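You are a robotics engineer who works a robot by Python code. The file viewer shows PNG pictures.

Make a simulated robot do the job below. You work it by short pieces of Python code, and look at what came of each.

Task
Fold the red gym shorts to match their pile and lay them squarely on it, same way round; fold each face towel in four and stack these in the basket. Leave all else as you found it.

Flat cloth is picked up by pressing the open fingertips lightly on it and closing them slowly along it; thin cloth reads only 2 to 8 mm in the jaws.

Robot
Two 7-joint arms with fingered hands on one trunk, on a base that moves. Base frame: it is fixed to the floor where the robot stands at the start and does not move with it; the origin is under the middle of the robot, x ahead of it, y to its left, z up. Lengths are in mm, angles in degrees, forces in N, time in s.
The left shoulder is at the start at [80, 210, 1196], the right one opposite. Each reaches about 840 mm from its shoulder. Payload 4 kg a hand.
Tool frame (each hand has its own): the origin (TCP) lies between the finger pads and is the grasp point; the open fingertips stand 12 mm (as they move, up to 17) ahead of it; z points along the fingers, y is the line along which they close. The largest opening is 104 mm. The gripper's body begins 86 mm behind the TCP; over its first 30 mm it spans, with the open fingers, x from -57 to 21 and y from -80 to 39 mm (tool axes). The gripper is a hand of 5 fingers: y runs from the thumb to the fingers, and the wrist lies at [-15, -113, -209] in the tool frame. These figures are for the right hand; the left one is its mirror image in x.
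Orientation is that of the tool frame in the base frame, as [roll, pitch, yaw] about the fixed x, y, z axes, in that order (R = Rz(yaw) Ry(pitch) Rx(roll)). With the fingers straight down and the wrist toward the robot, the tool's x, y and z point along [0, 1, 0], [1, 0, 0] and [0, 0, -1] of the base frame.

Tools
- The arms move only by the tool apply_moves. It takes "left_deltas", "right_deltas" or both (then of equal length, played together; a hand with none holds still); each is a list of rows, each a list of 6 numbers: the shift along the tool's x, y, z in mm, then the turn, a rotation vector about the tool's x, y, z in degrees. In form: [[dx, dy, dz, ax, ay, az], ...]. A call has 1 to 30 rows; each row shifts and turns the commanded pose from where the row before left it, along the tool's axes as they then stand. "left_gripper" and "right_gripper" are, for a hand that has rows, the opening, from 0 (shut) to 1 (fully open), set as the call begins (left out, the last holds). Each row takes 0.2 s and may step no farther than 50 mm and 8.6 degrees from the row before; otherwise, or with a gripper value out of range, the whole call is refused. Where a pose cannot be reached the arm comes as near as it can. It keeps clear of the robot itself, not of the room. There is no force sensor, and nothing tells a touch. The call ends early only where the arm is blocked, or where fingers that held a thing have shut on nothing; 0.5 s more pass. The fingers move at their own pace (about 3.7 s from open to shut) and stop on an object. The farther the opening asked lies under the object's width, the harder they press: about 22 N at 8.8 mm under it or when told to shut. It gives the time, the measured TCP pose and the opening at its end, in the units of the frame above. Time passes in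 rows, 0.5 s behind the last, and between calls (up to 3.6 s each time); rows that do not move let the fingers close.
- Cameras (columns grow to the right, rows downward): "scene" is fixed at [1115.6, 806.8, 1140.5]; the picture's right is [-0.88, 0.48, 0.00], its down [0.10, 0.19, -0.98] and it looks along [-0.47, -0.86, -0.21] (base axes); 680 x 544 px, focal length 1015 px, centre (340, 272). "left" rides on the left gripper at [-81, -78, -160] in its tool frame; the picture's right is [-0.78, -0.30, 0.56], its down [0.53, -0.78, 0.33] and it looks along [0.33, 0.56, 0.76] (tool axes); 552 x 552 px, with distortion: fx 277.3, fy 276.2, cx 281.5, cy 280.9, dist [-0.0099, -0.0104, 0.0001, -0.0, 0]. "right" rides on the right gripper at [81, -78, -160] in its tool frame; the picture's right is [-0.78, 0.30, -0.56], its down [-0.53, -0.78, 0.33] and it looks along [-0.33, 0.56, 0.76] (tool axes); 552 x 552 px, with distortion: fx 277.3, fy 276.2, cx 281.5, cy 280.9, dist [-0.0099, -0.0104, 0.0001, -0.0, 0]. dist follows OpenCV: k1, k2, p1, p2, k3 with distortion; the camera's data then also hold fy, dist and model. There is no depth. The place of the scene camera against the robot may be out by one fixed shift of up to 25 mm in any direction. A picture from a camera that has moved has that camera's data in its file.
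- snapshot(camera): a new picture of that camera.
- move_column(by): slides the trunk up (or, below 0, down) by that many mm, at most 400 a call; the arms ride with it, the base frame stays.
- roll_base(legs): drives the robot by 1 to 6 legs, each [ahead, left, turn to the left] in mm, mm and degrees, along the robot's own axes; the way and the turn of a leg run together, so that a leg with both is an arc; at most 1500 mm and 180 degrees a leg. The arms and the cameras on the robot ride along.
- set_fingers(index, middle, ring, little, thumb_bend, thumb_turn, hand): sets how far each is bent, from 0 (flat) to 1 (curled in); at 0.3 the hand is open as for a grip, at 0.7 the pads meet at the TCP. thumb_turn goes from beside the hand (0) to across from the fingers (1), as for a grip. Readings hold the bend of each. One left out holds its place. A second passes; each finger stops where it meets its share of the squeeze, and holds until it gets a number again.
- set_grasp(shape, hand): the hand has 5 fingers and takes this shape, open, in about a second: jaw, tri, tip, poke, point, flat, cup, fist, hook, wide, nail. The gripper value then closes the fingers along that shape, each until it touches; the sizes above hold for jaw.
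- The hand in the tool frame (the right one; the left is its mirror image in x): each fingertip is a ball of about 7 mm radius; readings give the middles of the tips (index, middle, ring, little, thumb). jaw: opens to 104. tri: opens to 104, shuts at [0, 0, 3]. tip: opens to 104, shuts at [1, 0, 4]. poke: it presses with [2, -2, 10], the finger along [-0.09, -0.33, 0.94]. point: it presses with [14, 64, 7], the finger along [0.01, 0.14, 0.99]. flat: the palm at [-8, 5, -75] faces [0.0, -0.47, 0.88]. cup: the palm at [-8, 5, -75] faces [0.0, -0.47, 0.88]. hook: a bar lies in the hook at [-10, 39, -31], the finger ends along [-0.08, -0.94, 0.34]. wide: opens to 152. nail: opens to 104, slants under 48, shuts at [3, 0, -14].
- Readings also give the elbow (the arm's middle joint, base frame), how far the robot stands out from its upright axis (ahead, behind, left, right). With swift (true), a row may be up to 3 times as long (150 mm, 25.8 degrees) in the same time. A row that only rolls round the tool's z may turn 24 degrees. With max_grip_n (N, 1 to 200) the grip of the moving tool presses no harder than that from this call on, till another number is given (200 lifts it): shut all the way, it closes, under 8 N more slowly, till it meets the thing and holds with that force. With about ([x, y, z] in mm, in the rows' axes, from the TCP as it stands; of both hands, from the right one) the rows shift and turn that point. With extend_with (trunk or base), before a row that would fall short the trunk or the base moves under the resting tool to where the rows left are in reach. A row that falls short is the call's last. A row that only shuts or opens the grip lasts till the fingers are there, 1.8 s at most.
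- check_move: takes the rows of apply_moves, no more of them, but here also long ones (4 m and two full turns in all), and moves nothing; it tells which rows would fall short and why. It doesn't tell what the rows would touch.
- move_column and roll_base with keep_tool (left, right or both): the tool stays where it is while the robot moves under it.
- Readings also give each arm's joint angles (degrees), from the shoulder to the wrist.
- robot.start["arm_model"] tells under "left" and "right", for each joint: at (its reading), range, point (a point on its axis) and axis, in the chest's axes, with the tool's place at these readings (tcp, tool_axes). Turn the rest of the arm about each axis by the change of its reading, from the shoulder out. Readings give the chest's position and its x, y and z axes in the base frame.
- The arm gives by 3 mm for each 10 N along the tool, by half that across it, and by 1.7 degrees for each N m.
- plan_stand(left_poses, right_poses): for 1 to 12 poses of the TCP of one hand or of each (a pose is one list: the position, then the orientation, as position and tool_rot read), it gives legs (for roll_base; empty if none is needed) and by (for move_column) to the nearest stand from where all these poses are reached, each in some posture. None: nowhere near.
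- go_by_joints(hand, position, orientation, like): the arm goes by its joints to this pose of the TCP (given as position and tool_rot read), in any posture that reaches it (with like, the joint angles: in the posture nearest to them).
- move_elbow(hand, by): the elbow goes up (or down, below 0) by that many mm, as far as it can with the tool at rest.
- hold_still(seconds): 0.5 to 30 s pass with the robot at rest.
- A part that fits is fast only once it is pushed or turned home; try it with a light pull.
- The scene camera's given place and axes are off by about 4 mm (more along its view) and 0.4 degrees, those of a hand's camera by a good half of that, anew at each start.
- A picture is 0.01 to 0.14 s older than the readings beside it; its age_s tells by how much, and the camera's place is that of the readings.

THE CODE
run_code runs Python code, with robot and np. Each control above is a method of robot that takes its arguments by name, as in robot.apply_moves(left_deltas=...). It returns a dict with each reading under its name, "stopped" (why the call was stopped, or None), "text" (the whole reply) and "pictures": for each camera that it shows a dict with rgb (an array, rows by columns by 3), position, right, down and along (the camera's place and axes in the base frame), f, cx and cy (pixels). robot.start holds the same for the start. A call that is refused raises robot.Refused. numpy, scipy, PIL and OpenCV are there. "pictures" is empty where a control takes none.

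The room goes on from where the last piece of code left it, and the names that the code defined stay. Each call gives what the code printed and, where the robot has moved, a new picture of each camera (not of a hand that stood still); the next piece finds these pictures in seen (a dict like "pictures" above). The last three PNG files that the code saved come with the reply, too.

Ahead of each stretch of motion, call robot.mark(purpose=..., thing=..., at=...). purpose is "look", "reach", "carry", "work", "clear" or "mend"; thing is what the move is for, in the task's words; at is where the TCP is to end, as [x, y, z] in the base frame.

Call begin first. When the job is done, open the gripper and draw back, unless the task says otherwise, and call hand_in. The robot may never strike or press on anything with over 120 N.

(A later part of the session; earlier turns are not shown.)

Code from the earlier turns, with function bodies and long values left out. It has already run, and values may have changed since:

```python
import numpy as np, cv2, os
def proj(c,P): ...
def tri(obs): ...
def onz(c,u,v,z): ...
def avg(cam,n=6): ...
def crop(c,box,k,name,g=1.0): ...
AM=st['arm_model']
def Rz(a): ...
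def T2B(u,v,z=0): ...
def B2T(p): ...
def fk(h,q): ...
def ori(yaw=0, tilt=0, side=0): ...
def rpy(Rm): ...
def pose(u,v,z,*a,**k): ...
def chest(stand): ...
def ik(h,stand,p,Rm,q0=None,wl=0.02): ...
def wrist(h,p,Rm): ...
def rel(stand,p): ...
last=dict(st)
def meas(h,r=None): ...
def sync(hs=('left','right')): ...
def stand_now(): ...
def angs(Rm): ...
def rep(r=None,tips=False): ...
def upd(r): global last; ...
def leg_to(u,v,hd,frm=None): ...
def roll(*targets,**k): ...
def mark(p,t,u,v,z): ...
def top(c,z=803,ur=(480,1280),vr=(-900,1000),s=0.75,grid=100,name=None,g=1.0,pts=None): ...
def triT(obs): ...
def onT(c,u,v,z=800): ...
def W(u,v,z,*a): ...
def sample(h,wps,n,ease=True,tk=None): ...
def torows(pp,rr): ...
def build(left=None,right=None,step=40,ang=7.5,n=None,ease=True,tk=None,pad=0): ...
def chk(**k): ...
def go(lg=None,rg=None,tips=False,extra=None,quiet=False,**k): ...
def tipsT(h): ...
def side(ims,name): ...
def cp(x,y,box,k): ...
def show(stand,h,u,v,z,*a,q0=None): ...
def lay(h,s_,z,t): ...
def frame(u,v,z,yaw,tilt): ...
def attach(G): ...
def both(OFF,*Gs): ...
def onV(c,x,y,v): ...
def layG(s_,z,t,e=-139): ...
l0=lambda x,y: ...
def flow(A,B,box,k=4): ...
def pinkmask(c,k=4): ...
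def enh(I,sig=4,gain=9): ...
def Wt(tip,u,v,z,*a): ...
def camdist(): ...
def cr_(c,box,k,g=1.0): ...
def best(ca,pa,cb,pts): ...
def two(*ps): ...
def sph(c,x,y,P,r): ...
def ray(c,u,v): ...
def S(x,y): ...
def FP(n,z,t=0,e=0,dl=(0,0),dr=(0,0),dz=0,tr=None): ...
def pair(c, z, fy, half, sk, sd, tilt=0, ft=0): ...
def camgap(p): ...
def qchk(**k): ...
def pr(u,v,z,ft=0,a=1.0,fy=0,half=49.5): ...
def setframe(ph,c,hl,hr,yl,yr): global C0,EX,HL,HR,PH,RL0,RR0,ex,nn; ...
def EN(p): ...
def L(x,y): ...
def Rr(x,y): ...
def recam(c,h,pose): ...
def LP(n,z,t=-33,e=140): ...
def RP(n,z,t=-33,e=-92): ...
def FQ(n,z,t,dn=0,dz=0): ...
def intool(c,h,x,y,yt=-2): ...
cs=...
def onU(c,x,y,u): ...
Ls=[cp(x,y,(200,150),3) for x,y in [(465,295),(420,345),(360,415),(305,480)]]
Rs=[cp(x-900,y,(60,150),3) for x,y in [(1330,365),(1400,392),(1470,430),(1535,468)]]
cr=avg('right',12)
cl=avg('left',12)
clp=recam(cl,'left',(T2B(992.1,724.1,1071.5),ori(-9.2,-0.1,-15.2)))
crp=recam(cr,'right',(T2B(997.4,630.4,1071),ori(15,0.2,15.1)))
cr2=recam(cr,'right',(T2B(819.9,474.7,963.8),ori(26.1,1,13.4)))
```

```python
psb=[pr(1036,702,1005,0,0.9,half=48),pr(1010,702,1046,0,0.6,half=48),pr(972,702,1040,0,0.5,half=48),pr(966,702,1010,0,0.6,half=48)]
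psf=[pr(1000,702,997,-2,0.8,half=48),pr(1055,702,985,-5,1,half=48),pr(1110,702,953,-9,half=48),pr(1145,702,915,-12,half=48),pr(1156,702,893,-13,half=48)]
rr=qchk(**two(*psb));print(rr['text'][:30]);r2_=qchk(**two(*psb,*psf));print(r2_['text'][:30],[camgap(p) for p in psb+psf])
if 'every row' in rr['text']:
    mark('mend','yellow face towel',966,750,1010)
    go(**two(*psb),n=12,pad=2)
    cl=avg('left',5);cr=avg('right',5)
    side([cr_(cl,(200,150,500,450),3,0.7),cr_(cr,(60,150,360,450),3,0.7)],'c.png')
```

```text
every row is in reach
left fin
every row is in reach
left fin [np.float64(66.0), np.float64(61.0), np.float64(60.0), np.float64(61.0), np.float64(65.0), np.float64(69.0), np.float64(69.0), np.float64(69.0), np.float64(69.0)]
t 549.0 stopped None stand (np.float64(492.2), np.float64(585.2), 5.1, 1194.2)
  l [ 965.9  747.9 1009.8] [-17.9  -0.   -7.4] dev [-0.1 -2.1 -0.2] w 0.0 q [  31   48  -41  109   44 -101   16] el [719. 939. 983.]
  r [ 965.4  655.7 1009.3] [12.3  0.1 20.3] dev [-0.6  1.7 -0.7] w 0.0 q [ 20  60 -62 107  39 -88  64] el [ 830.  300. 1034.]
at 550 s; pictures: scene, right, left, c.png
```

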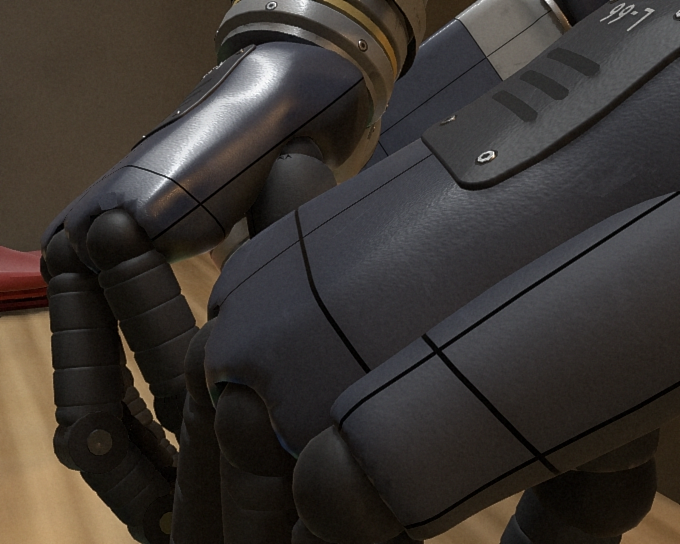

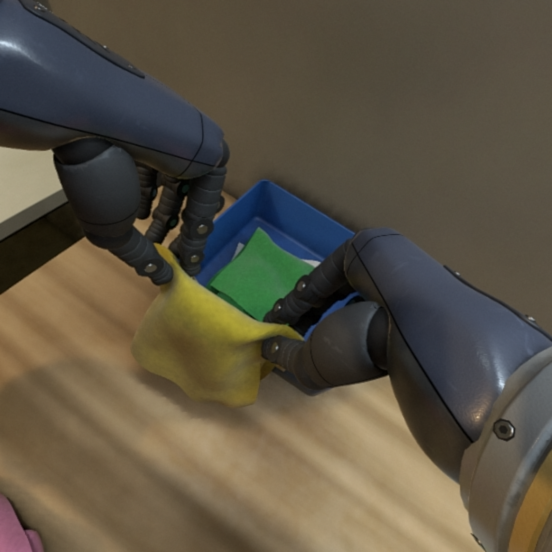

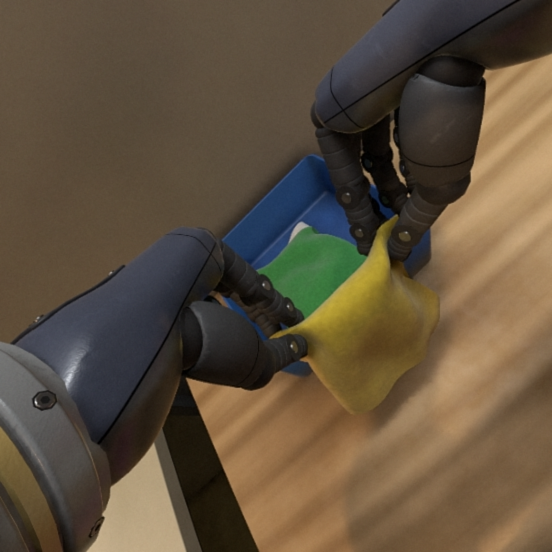

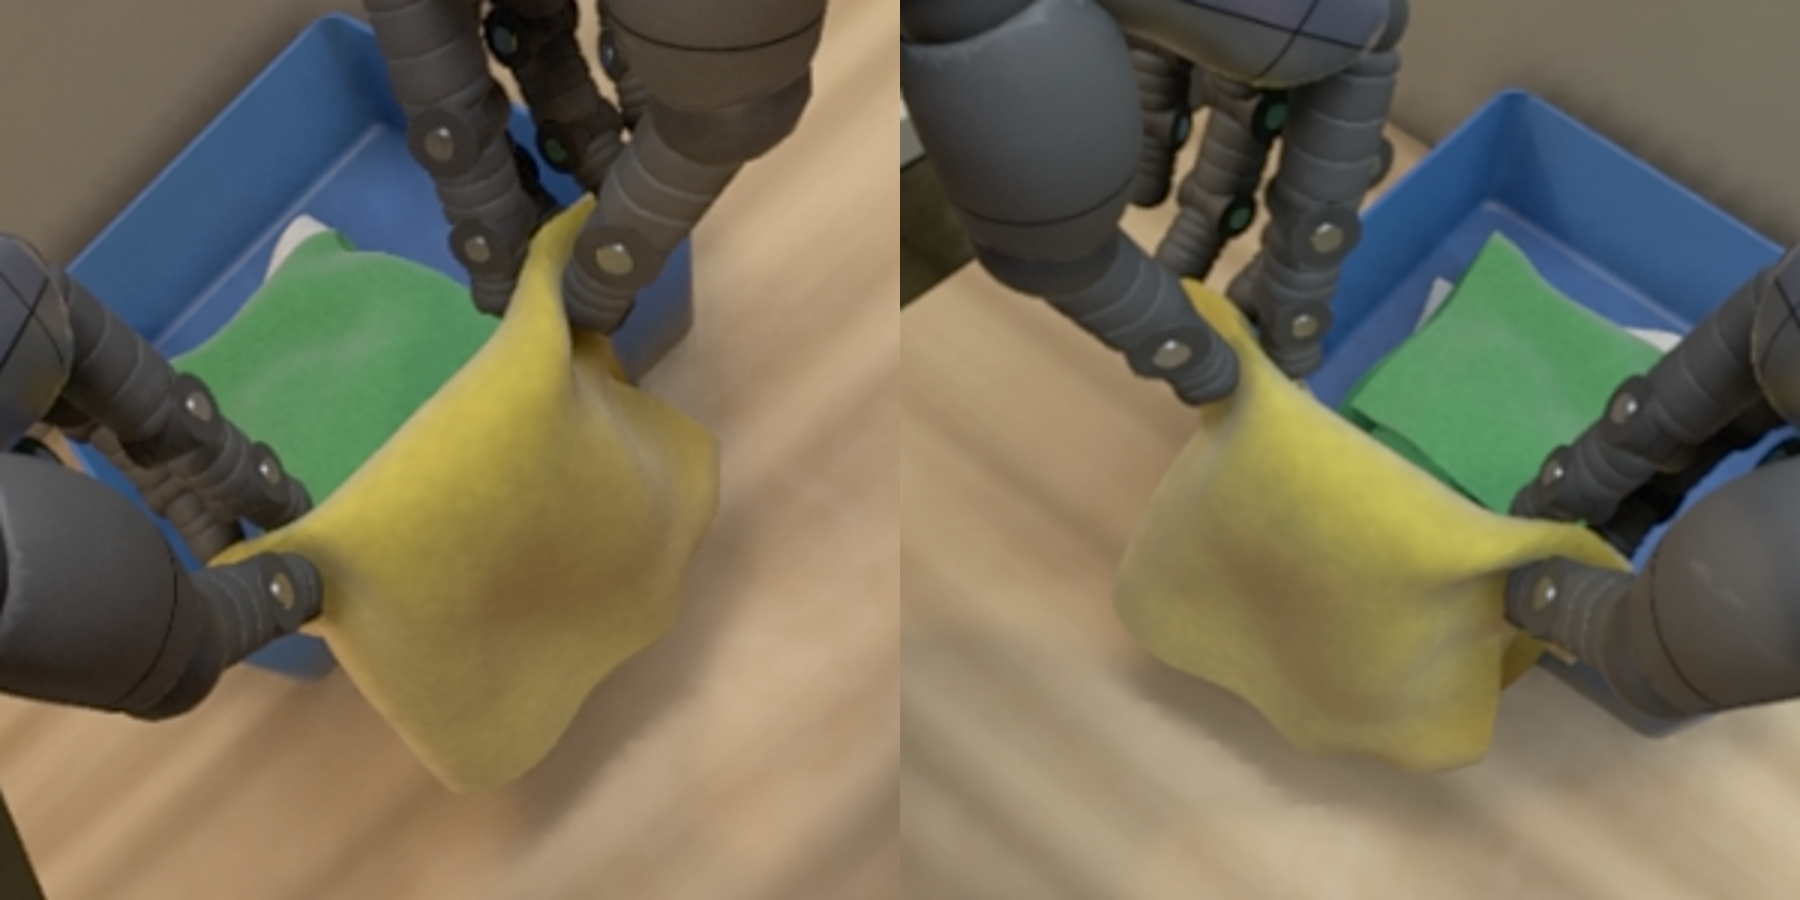

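```python
mark('carry','yellow face towel',1156,750,893)
go(**two(*psf),n=16,pad=1)
cl=avg('left',5);cr=avg('right',5)
side([cr_(cl,(200,150,500,450),3,0.7),cr_(cr,(60,150,360,450),3,0.7)],'c.png')
side([top(cl,870,(980,1250),(550,830),3,50),top(cr,870,(980,1250),(550,830),3,50)],'d.png')
```

```text
t 553.3 stopped None stand (np.float64(492.2), np.float64(585.2), 5.1, 1193.5)
  l [1156.2  747.   893.2] [-22.4 -12.   -7.4] dev [ 0.2 -3.   0.2] w 0.0 q [  8  68 -40  37  48 -74 -10] el [ 816.  875. 1066.]
  r [1155.9  655.8  891.9] [ 12.3 -12.7  27.1] dev [-0.1  1.8 -1.1] w 0.0 q [  6  66 -52  42  60 -62  28] el [ 858.  366. 1060.]
at 553 s; pictures: scene, right, left, c.png, d.png
```

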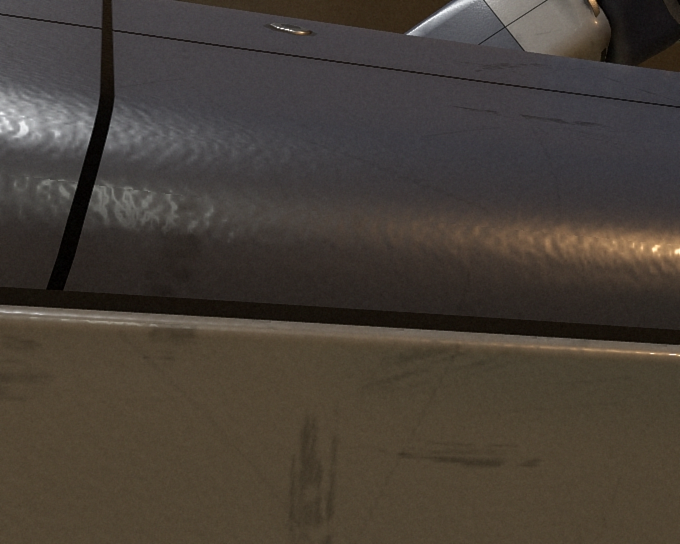

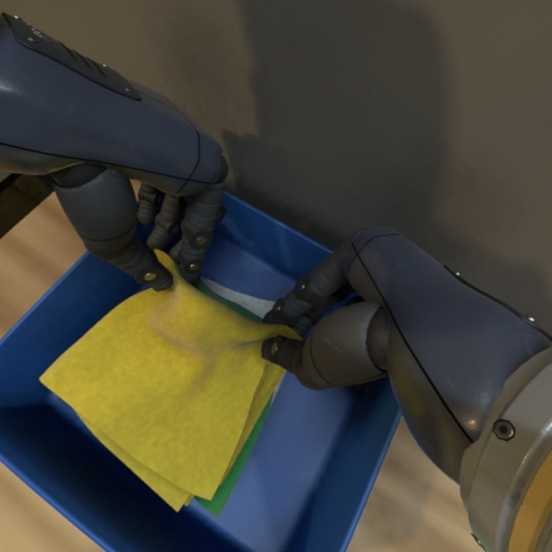

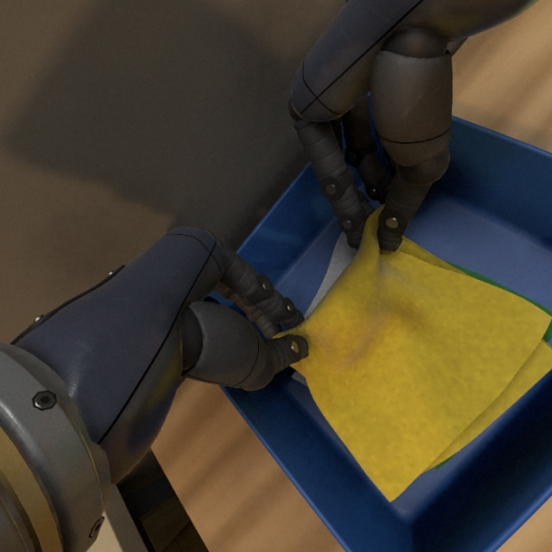

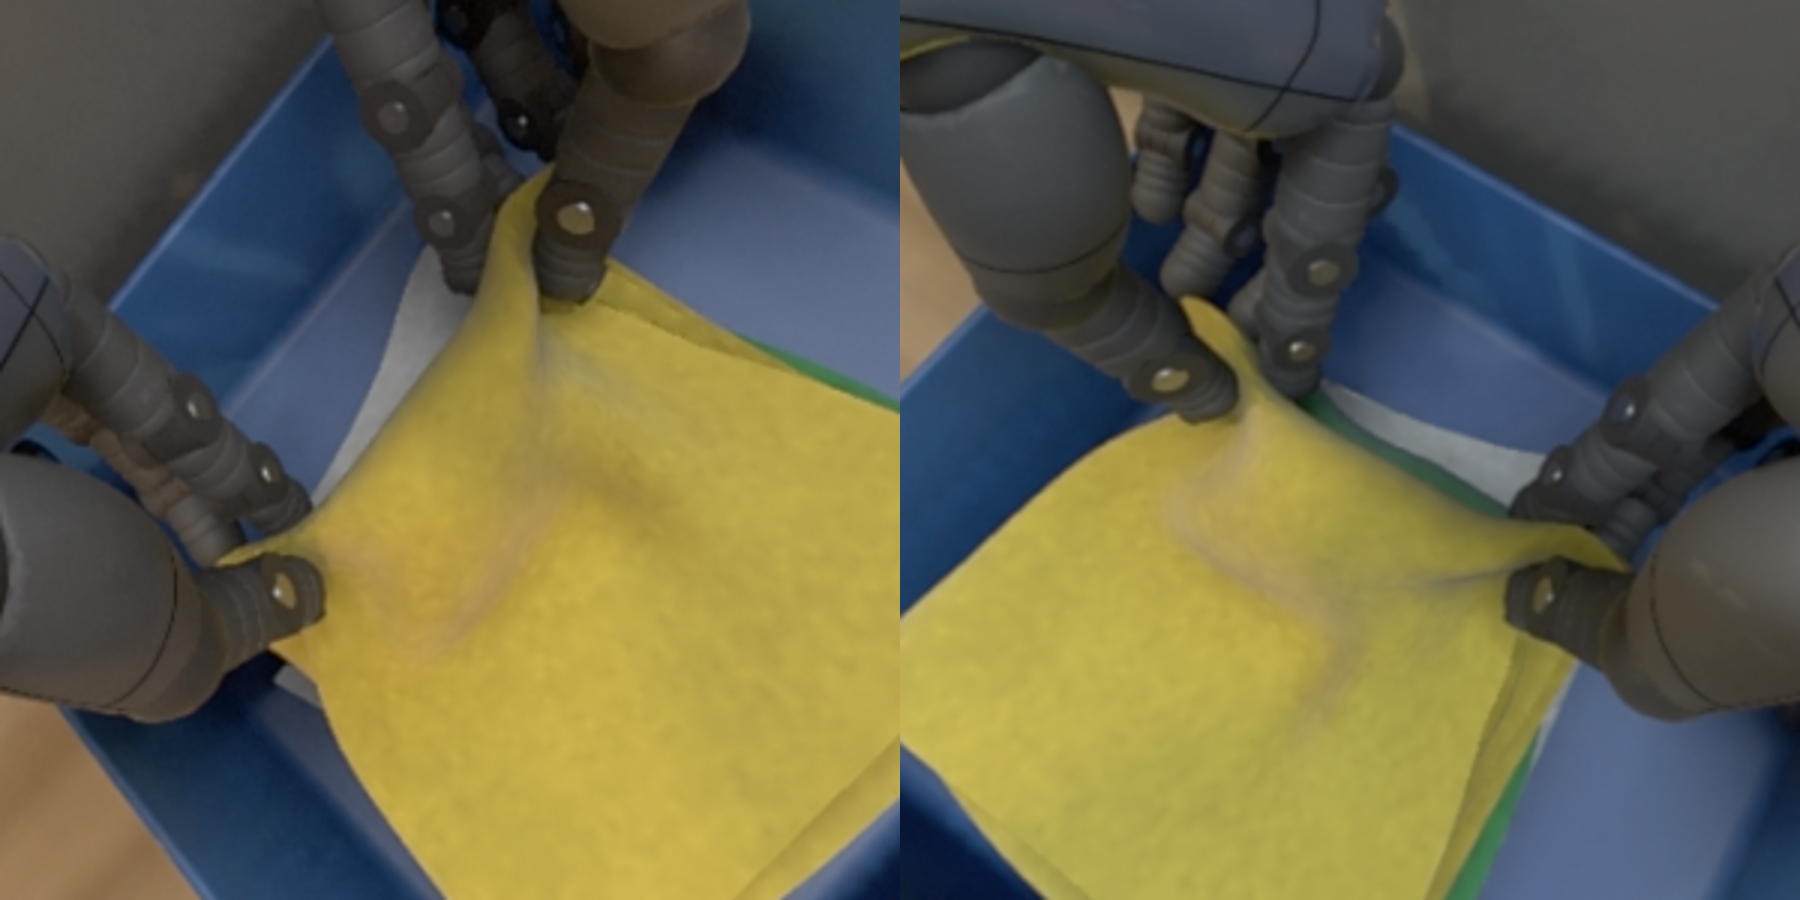

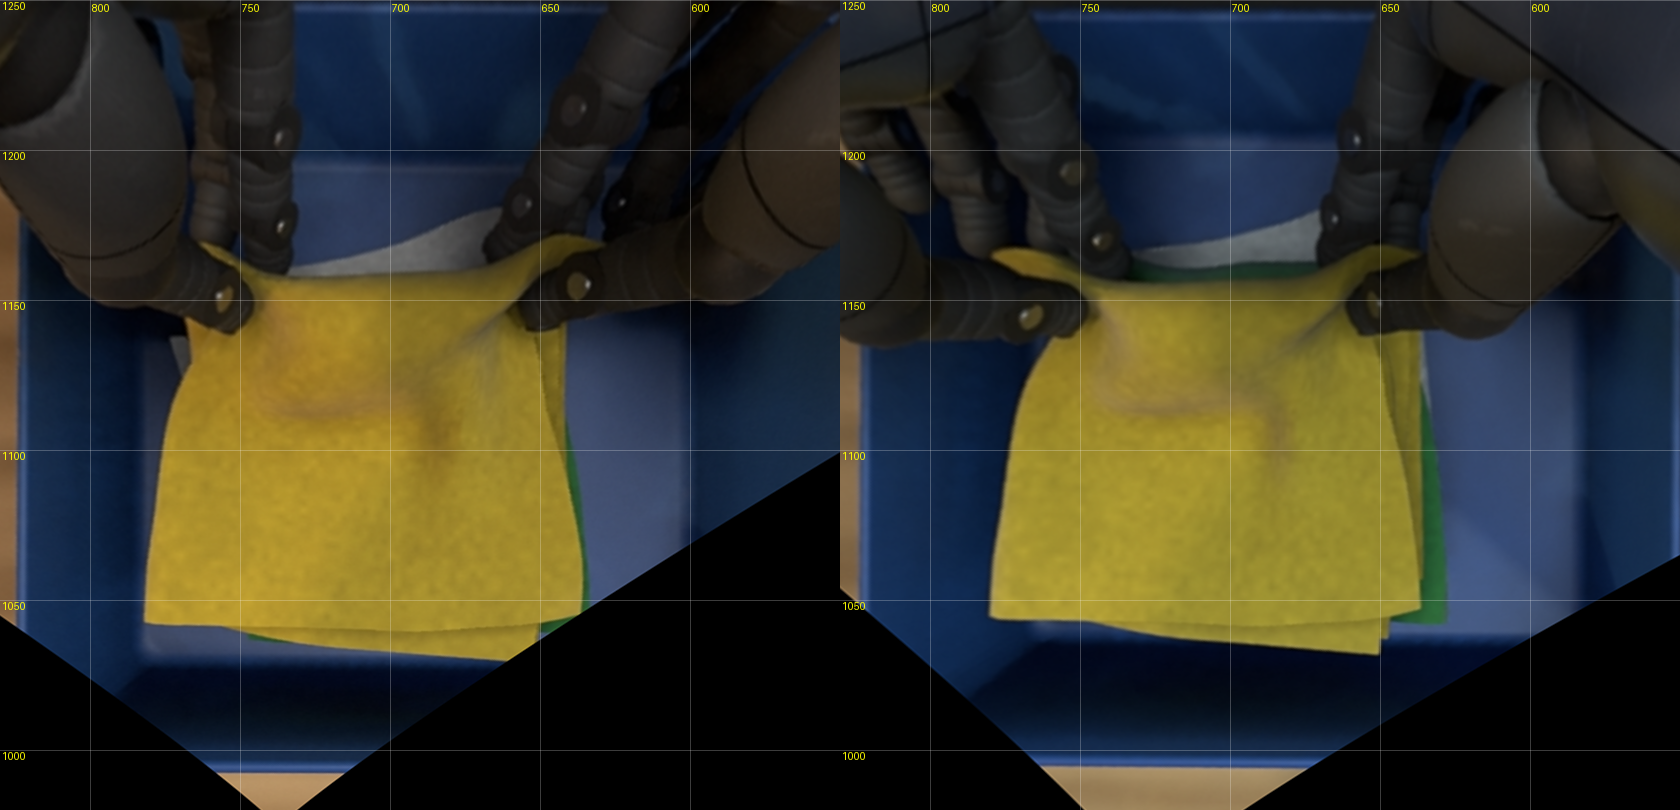

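```python
mark('clear','yellow face towel',1090,750,1010)
go(**two(pr(1157,702,896,-13,half=46.5)),lg=0.2,rg=0.2,n=3,pad=1,ease=False,quiet=True)
go(**two(pr(1172,702,906,-13,half=46.5),pr(1177,702,930,-12,half=47),pr(1150,700,975,-6,half=52),pr(1080,695,1020,0,half=62)),n=12,pad=1)
cl=avg('left',5);cr=avg('right',5)
side([top(cl,875,(980,1250),(550,830),3,50),top(cr,875,(980,1250),(550,830),3,50)],'d.png')
```

```text
t 558.0 stopped None stand (np.float64(492.2), np.float64(585.2), 5.1, 1194.6)
  l [1079.9  756.8 1019.6] [-21.8  -0.3  -2.2] dev [-0.1 -0.2 -0.4] w 19.2 q [ 23  62 -41  82  45 -89   5] el [ 776.  934. 1042.]
  r [1080.   632.5 1019.9] [12.1 -0.1 24. ] dev [ 0.  -0.5 -0.1] w 21.1 q [ 21  65 -56  85  50 -75  48] el [ 843.  293. 1059.]
at 558 s; pictures: scene, right, left, d.png
```

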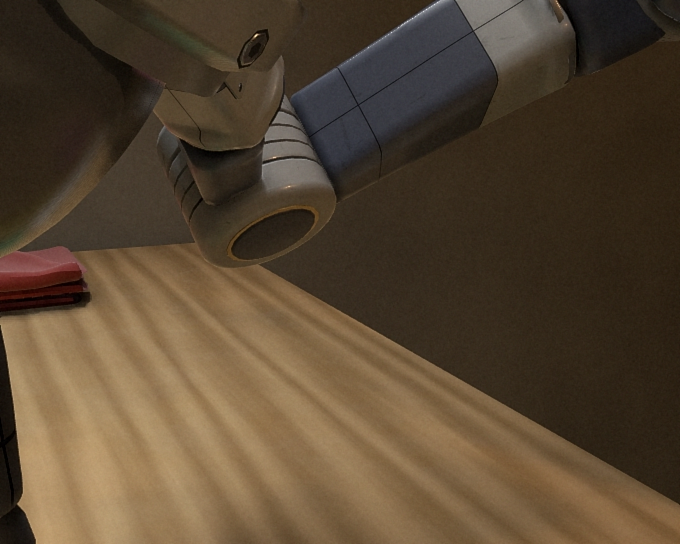

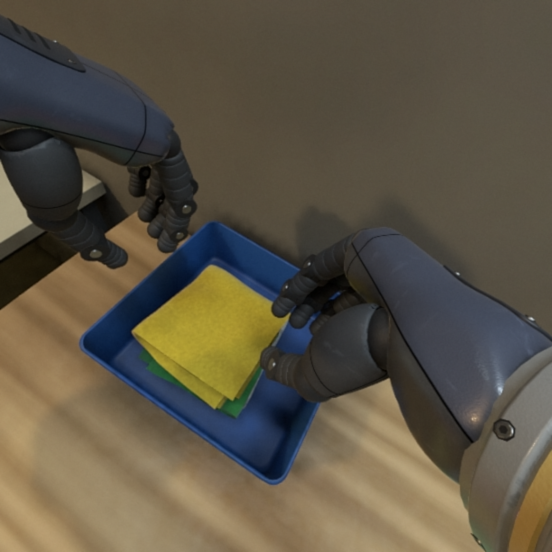

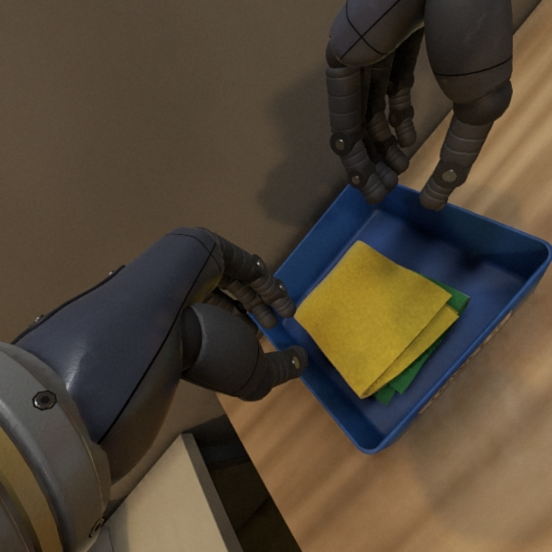

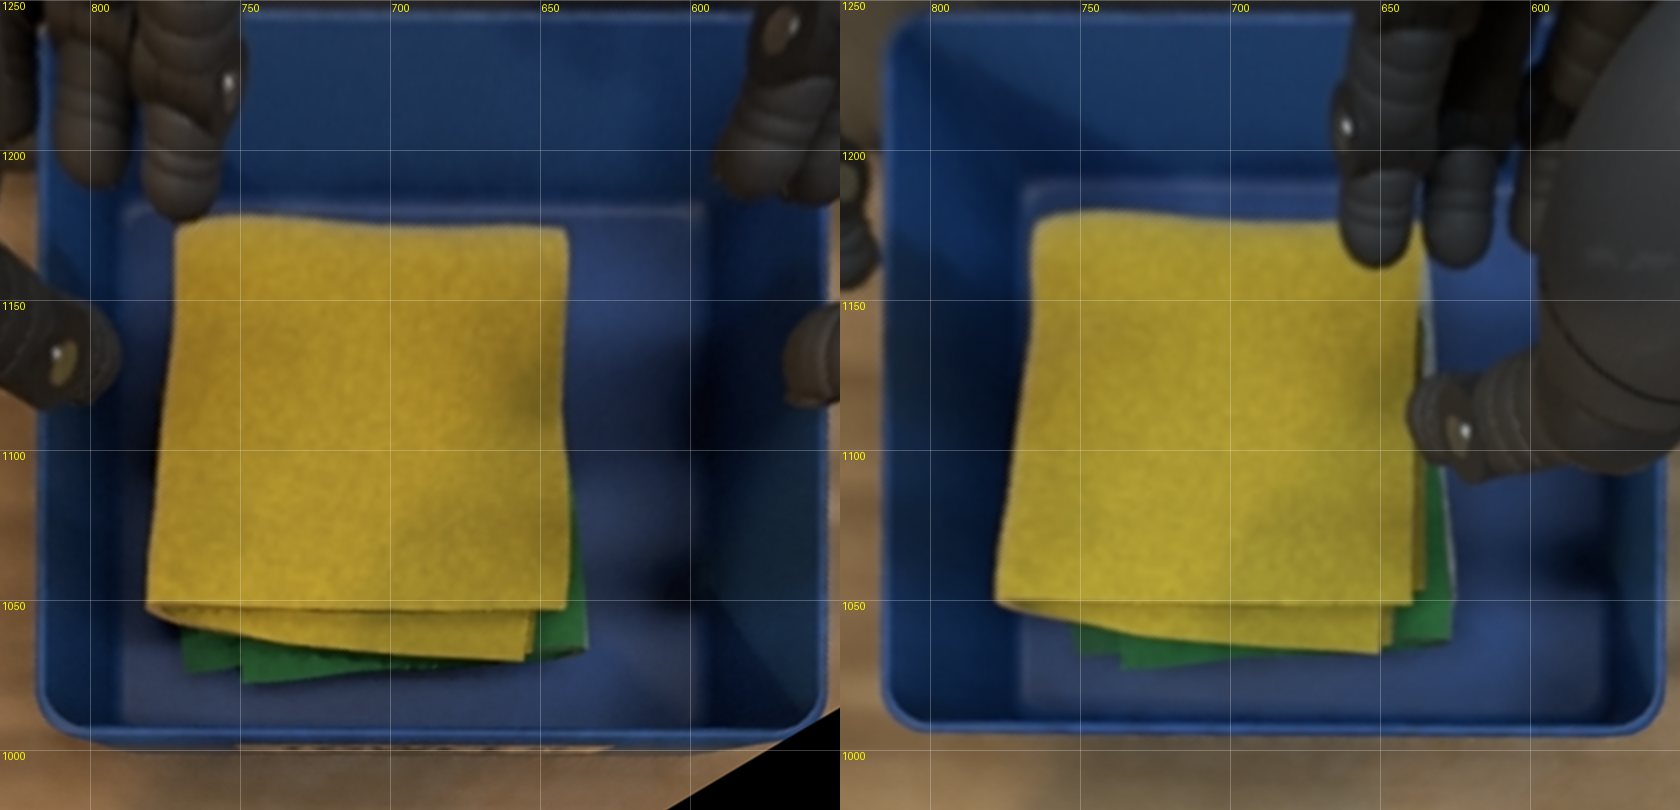

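```python
print('yellow near-left',triT([(cl,361,398),(cr,132,331)]),'near-right',triT([(cl,452,295),(cr,233,400)]),'far-left',triT([(cl,296,315),(cr,211,265)]))
S_=(190,650,0)
show(S_,'left',560,800,960,-10,-8,0);show(S_,'right',600,560,990,35,0,0)
show(S_,'left',575,805,812,0,0,0)
```

```text
yellow near-left (array([1051.4,  784.4,  858.8]), [1.1, 1.1]) near-right (array([1050. ,  639.1,  864.4]), [1.0, 1.0]) far-left (array([1184.2,  770.5,  856.7]), [0.8, 0.8])
Traceback (most recent call last):
  File "code209", line 3, in <module>
    show(S_,'left',560,800,960,-10,-8,0);show(S_,'right',600,560,990,35,0,0)
    ~~~~^^^^^^^^^^^^^^^^^^^^^^^^^^^^^^^^
  File "code34", line 3, in show
    p=T2B(u,v,z);Rm=ori(*a);q,e,pts=ik(h,stand,p,Rm,q0=np.array(q0 if q0 is not None else last[h+'_joint angles'],float))
                                    ~~^^^^^^^^^^^^^^^^^^^^^^^^^^^^^^^^^^^^^^^^^^^^^^^^^^^^^^^^^^^^^^^^^^^^^^^^^^^^^^^^^^^
  File "code8", line 6, in ik
    c,Rc=chest(stand);pl=Rc.T@(np.array(p)-c);Rl=Rc.T@Rm
         ~~~~~^^^^^^^
  File "code8", line 3, in chest
    u,v,hd,z=stand
    ^^^^^^^^
ValueError: not enough values to unpack (expected 4, got 3)
at 558 s; pictures: none, as the robot has not moved
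```

```python
S_=(190,650,0,1194)
show(S_,'left',560,800,960,-10,-8,0);show(S_,'right',600,560,990,35,0,0)
show(S_,'left',575,805,812,0,0,0)
for S2 in [(0,650,0,1194),(0,650,0,1100),(60,650,0,1100),(100,600,0,1100)]:
    print(S2);show(S2,'left',521,800,805,0,50,0);show(S2,'left',521,800,805,-30,50,0)
print([ (AM['left']['range'][i]) for i in range(7)])
print({k:v for k,v in last.items() if 'stands' in k or 'out' in k or 'extent' in k})
print(list(last.keys()))
```

```text
l [560 800 960] (-10, -8, 0) err 0.0 q [  44   38  -60  130   31 -115   31] d 216 el [384. 995. 952.]
r [600 560 990] (35, 0, 0) err 0.0 q [ 47  63 -72 123  56 -86  28] d 252 el [ 432.  234. 1051.]
l [575 805 812] (0, 0, 0) err 0.0 q [ 20 -13 -28 120  -9 -72   4] d 264 el [185. 840. 906.]
(0, 650, 0, 1194)
l [521 800 805] (0, 50, 0) err 0.0 q [ 22 -14 -25  88  16  12 -21] d 403 el [ -7. 836. 907.]
l [521 800 805] (-30, 50, 0) err 0.0 q [  44   -4  -26   82   95  -48 -104] d 428 el [ 43. 839. 896.]
(0, 650, 0, 1100)
l [521 800 805] (0, 50, 0) err 0.0 q [ 41 -18 -41 106   8  -6 -20] d 328 el [-11. 800. 819.]
l [521 800 805] (-30, 50, 0) err 0.0 q [ 40  -4 -23  99  79 -48 -79] d 358 el [ 44. 842. 802.]
(60, 650, 0, 1100)
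l [521 800 805] (0, 50, 0) err 0.0 q [ 22 -28 -23 114  15  -1 -26] d 293 el [-13. 809. 845.]
l [521 800 805] (-30, 50, 0) err 0.0 q [ 43 -16 -18 108  80 -57 -84] d 319 el [ 60. 796. 817.]
(100, 600, 0, 1100)
l [521 800 805] (0, 50, 0) err 0.0 q [ -3 -36   3 119  18   4 -16] d 271 el [-12. 821. 867.]
l [521 800 805] (-30, 50, 0) err 0.0 q [ 51 -18  -9 110  83 -73 -87] d 312 el [107. 727. 820.]
[[-107.0, 107.0], [-66.0, 124.0], [-147.0, 147.0], [2.0, 147.0], [-164.0, 164.0], [-115.0, 115.0], [-172.0, 172.0]]
{'stands out': [660.0, 270.0, 390.0, 400.0], "left joints allow a turn about the tool's z of": [90.0, -130.0], "right joints allow a turn about the tool's z of": [120.0, -120.0]}
['stopped', 'text', 'time', 'left_position', 'left_tool_rot', 'left_grip_width', 'left_shape', 'left_bend', 'left_fingertips', 'left_joint angles', 'left_elbow', 'right_position', 'right_tool_rot', 'right_grip_width', 'right_shape', 'right_bend', 'right_fingertips', 'right_joint angles', 'right_elbow', 'trunk travel left (down, up)', 'robot x, y, heading', 'stands out', 'chest position', 'chest axes', 'pictures', 'arm_model', "left joints allow a turn about the tool's z of", "right joints allow a turn about the tool's z of", 'cut short', 'taken', 'stopped in row 5 (left hand)']
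at 558 s; pictures: none, as the robot has not moved
```

```python
mark('reach','pink face towel',560,800,830)
roll((110,660,0))
clA=avg('left',4);crA=avg('right',4)
k_=dict(left=[W(545,830,950,-15,-8,0)],right=[W(560,610,975,40,-3,0)])
rr=qchk(**k_);print(rr['text'][:60])
if 'every row' in rr['text']:
    go(**k_,lg=0.5,rg=0.3,n=9,pad=1)
    cl=avg('left',8);cr=avg('right',8)
    side([top(cl,810,(480,850),(640,1000),2.4,50),top(cr,810,(480,850),(640,1000),2.4,50)],'d.png')
    side([top(clA,810,(480,850),(640,1000),2.4,50),top(crA,810,(480,850),(640,1000),2.4,50)],'c.png')
```

```text
t 561.0 stopped None stand (np.float64(113.7), np.float64(662.0), 0.3, 1194.6)
  l [ 714.6  785.  1019.1] [-26.5  -0.   -2.3] dev [0. 0. 0.] w 19.2 q [ 23  62 -41  82  45 -89   4] el [ 426.  987. 1040.]
  r [ 704.5  661.1 1019.9] [ 7.4 -0.1 24. ] dev [0. 0. 0.] w 21.1 q [ 21  65 -56  85  50 -75  48] el [ 440.  343. 1059.]
every row is in reach
left fingertips at the last pose, as n
t 563.2 stopped None stand (np.float64(113.7), np.float64(662.0), 0.3, 1194.5)
  l [544.4 830.1 950.3] [-14.9  -7.7  -0. ] dev [-0.6  0.1  0.3] w 51.5 q [  41   38  -52  119   32 -108   17] el [ 315. 1000.  950.]
  r [559.1 609.7 975.6] [39.9 -2.9 -0.1] dev [-0.9 -0.3  0.6] w 30.4 q [ 36  62 -70 112  54 -86  23] el [ 396.  286. 1046.]
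at 563 s; pictures: scene, right, left, d.png, c.png
```

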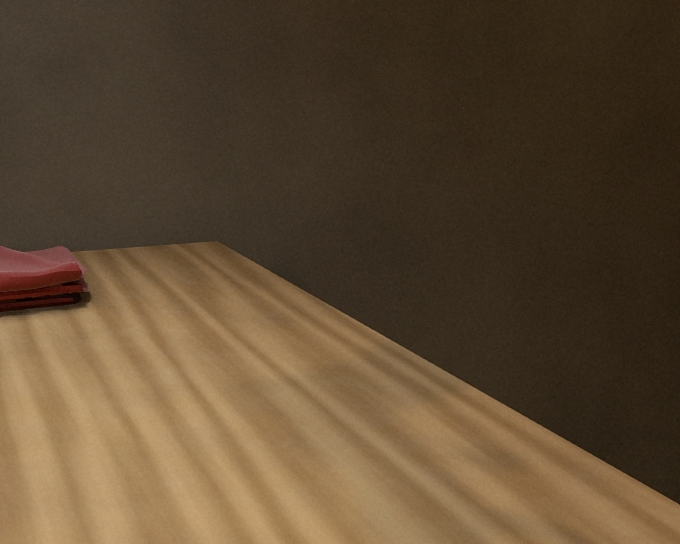

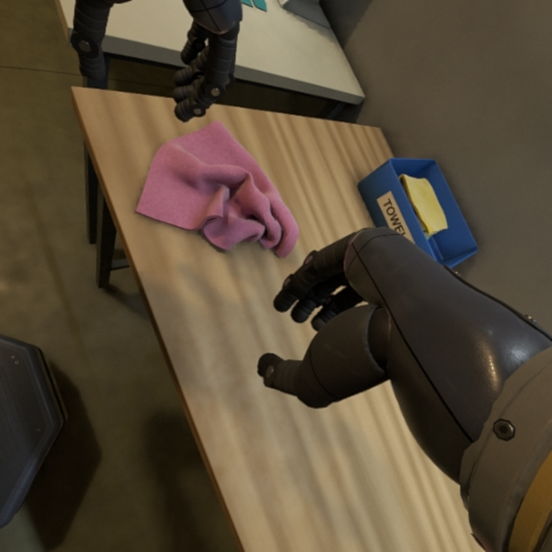

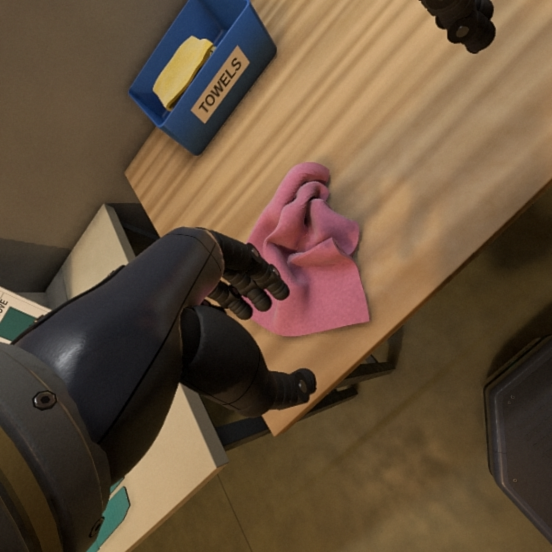

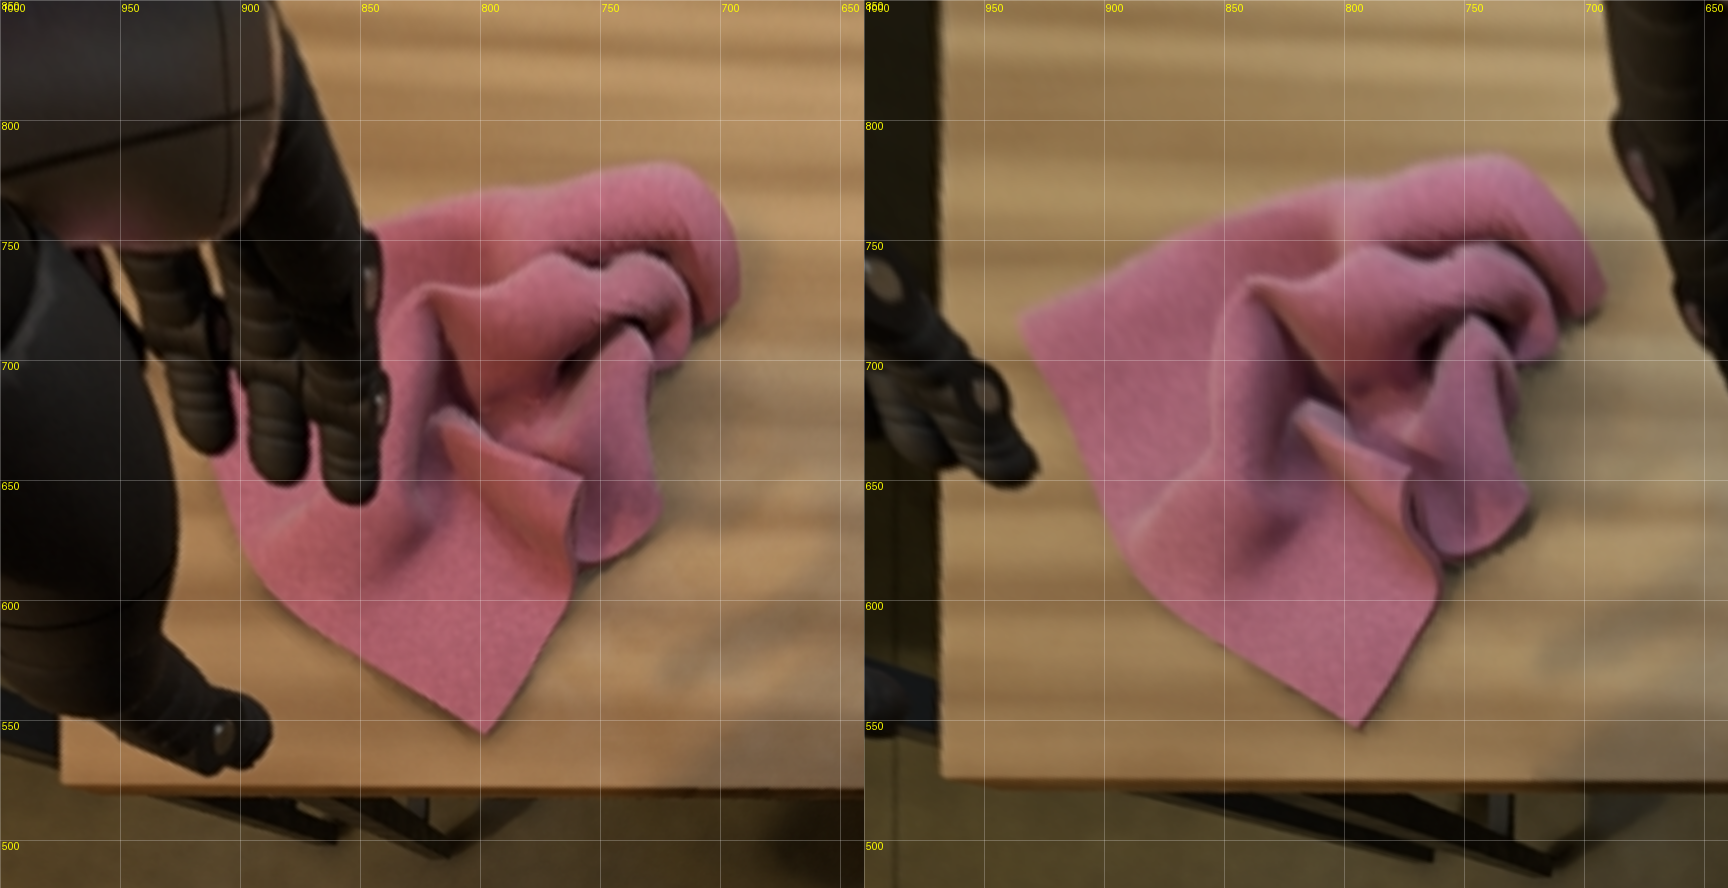

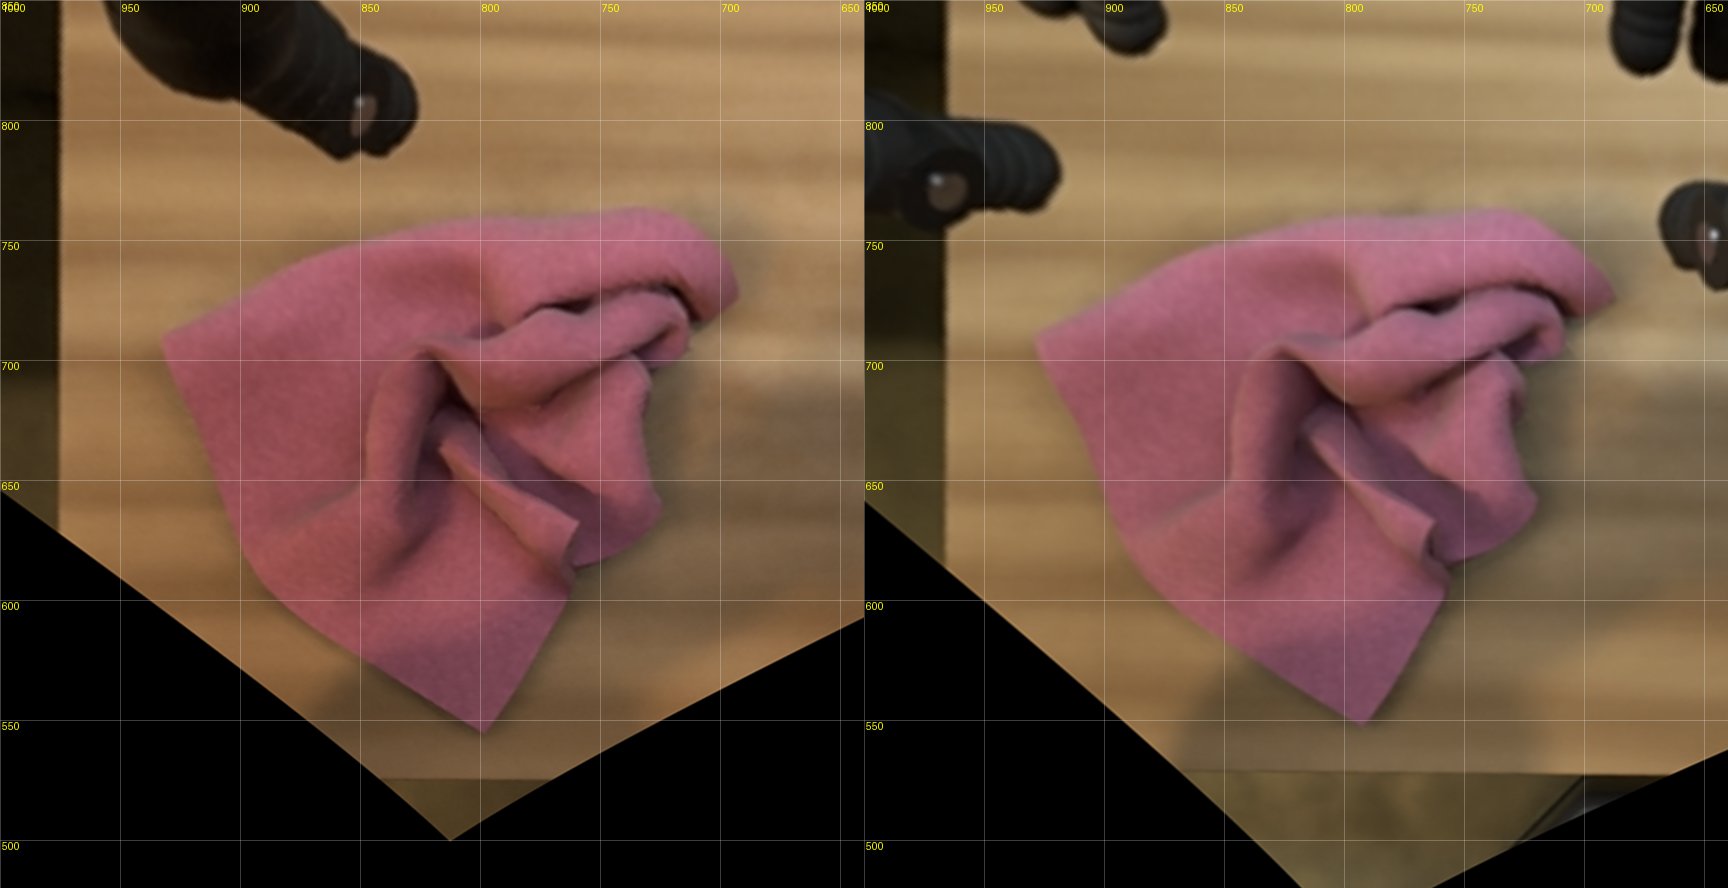

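```python
A_,e_=triT([(cl,370,321),(cr,135,211)]);print('A',A_,e_)
print('edge',[onT(cl,*p,800) for p in [(400,325),(330,386),(276,435)]],[onT(cr,*p,800) for p in [(74,88),(120,213),(170,350)]])
TPk=(2.5,8,4)
pa=[Wt(TPk,560,810,890,0,25,0),Wt(TPk,577,804,830,0,46,0),Wt(TPk,577,804,811,0,48,0),Wt(TPk,522,802,811,0,50,0)]
rr=qchk(left=pa);print(rr['text'][:600])
cr_(cl,(250,200,450,450),4,0.6).save('c.png')
```

```text
A [546.5 798.1 802.9] [1.7, 1.7]
edge [array([520.7, 778.9, 800. ]), array([523.8, 883.5, 800. ]), array([524.7, 977.8, 800. ])] [array([531.5, 975.5, 800. ]), array([532.2, 799.1, 800. ]), array([530.2, 626.4, 800. ])]
every row is in reach
left fingertips at the last pose, as now bent (base frame): [[605.0, 744.0, 830.0], [607.0, 761.0, 830.0], [607.0, 778.0, 833.0], [599.0, 792.0, 842.0], [562.0, 754.0, 780.0]]
at 563 s; pictures: scene, c.png
```

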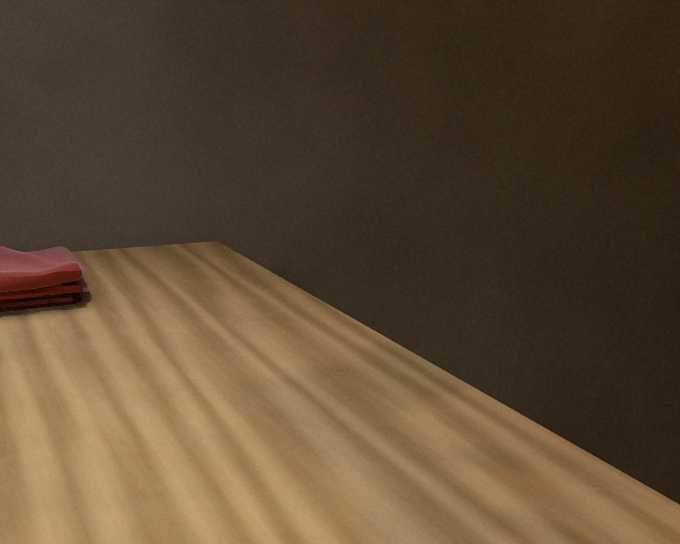

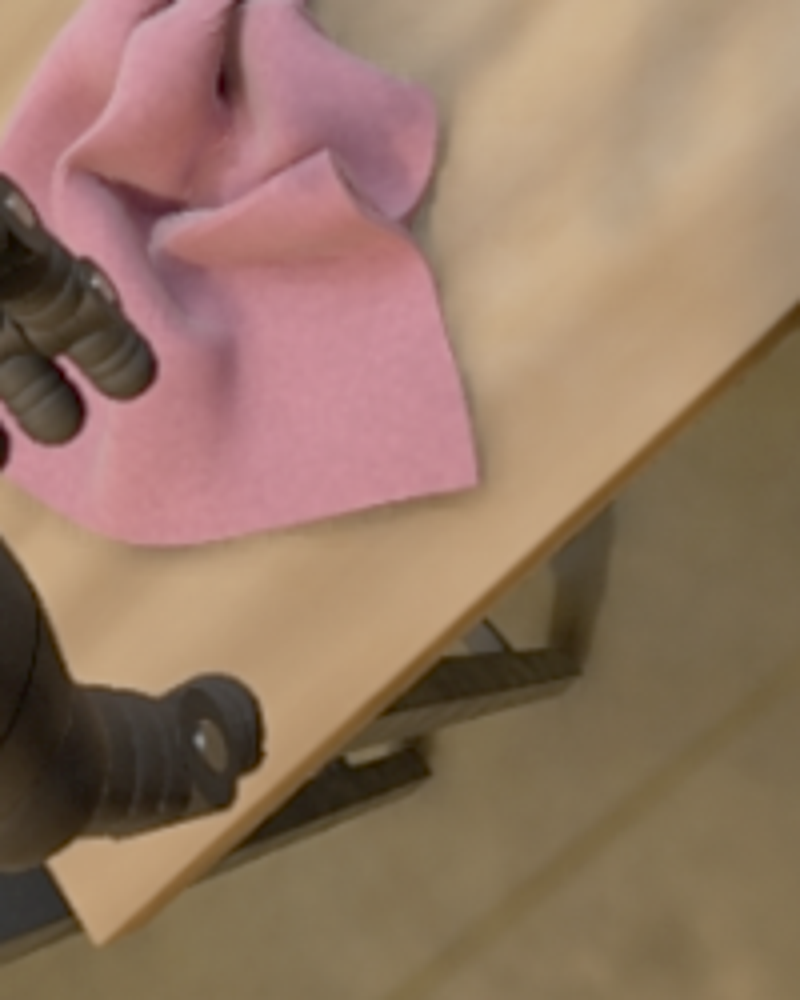

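```python
mark('reach','pink face towel',571,804,807)
r=upd(robot.set_fingers(hand='left',index=0.68,middle=0.68,ring=0.64,little=0.6,thumb_bend=0.1,thumb_turn=1.0));rep(tips=True)
tp_=np.array(last['left_fingertips']);TPk=tuple((tp_[0]+tp_[1])/2);print(TPk)
pa=[Wt(TPk,555,812,890,-3,28,0),Wt(TPk,574,804,832,0,46,0),Wt(TPk,576,804,811,0,48,0)]
a=sample('left',pa,12)
for p,Rm in zip(*a): print(B2T(p+Rm@np.array(TPk)),B2T(p+Rm@tp_[4]),B2T(p+Rm@tp_[2])[2])
```

```text
t 564.5 stopped None stand (np.float64(113.7), np.float64(662.0), 0.3, 1194.5)
  l [545.  830.1 950.4] [-15.   -7.8   0. ] dev [0.  0.1 0.4] w 71.9 q [  41   38  -52  118   32 -108   17] el [ 315. 1000.  951.]
    tips [[-6.6, 11.2, 3.6], [11.2, 9.8, 3.4], [27.4, 15.3, 0.0], [42.6, 22.5, -11.8], [-0.8, -75.3, -4.9]] [0.67, 0.67, 0.64, 0.6, 0.02, 0.96]
  r [559.7 610.  975.8] [39.8 -3.   0. ] dev [-0.3  0.   0.8] w 30.4 q [ 36  62 -70 112  54 -86  23] el [ 396.  287. 1046.]
    tips [[6.0, 21.9, 3.8], [-11.2, 23.0, 3.2], [-28.4, 22.6, 0.5], [-43.0, 25.2, -12.0], [-0.7, -22.5, 2.6]] [0.58, 0.58, 0.58, 0.58, 0.58, 1.0]
(np.float64(2.3), np.float64(10.5), np.float64(3.5))
[555.2 829.7 945.1] [473.4 848.4 965.3] 947.9
[554.9 828.4 943.9] [472.1 846.  960.2] 947.0
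[554.7 826.6 941.2] [470.7 842.6 952. ] 944.8
[554.6 824.3 936.3] [469.6 838.2 940.1] 940.4
[554.6 821.7 928.7] [469.2 833.  924.4] 933.3
[554.7 818.8 918.5] [469.9 827.1 905.3] 923.5
[554.9 815.7 906.2] [471.7 820.8 883.9] 911.4
[555.  812.6 892.8] [474.5 814.4 861.7] 898.2
[557.8 809.2 878.3] [481.1 809.1 838.8] 883.9
[565.2 806.1 861.1] [492.7 804.7 814.4] 866.9
[571.6 804.3 843.4] [503.3 801.8 790.8] 849.3
[574.7 804.  826.8] [509.6 800.9 770.3] 832.7
[576. 804. 811.] [512.3 800.9 752.9] 816.9
at 564 s; pictures: scene, left
```

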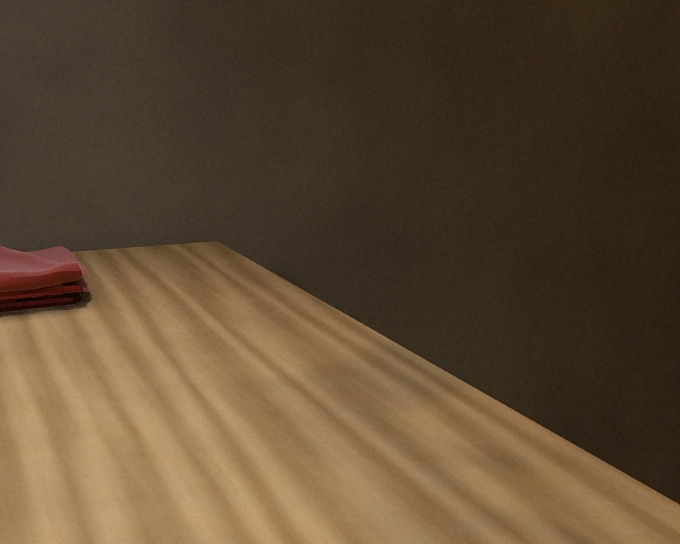

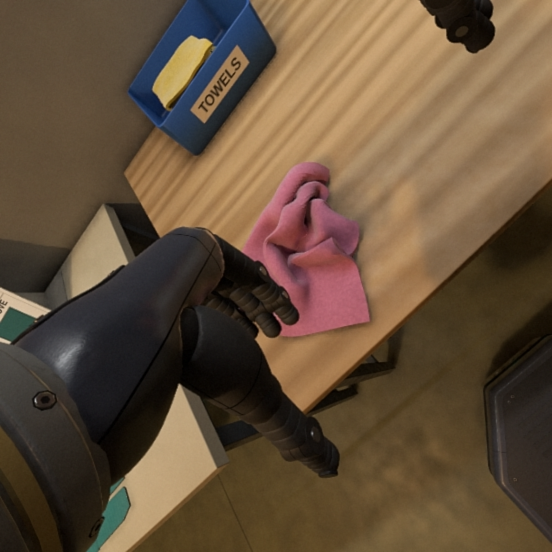

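```python
pa=[Wt(TPk,555,812,890,-3,27,0),Wt(TPk,572,804,832,0,42,0),Wt(TPk,574,804,810.5,0,44,0)]
go(left=pa,n=11,pad=1)
print(tipsT('left'))
mark('work','pink face towel',517,802,805)
go(left=[Wt(TPk,525,802,810.5,0,50,0)],n=7,pad=1)
print(tipsT('left'))
cl=avg('left',5);cr=avg('right',5)
side([cr_(cl,(200,220,400,420),4,0.7),cr_(cr,(40,120,240,320),4,0.7)],'c.png')
```

```text
t 568.0 stopped None stand (np.float64(113.6), np.float64(662.0), 0.3, 1194.8)
  l [563.7 801.3 806.6] [ 0.3 44.  -0.1] dev [-0.3 -0.4  0.9] w 70.4 q [ 22 -29 -23 101   1   7 -12] el [ 42. 820. 941.]
  r [559.4 609.6 975.3] [39.8 -2.9  0.1] dev [-0.6 -0.4  0.3] w 30.4 q [ 36  62 -70 112  54 -86  22] el [ 396.  287. 1046.]
[array([572.4, 795.7, 810.4]), array([573.1, 812.5, 810.9]), array([574.6, 828.7, 817.2]), array([571.5, 843.9, 830.6]), array([506.1, 800.2, 757.8])]
t 569.9 stopped None stand (np.float64(113.7), np.float64(662.0), 0.3, 1194.8)
  l [515.1 799.  804.9] [-0.1 49.9  0.2] dev [-0.5 -0.7  0.2] w 71.0 q [ 14 -37 -17  99   0  23 -10] el [  3. 830. 967.]
  r [559.5 609.5 975.3] [39.8 -2.9  0.1] dev [-0.5 -0.5  0.3] w 30.4 q [ 36  62 -70 112  54 -86  22] el [ 396.  287. 1046.]
[array([524.5, 793.2, 810.8]), array([525.5, 809. , 809.8]), array([525. , 826.4, 816.7]), array([520.6, 841.6, 829.8]), array([462.9, 798.3, 750.5])]
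at 570 s; pictures: scene, left, c.png
```

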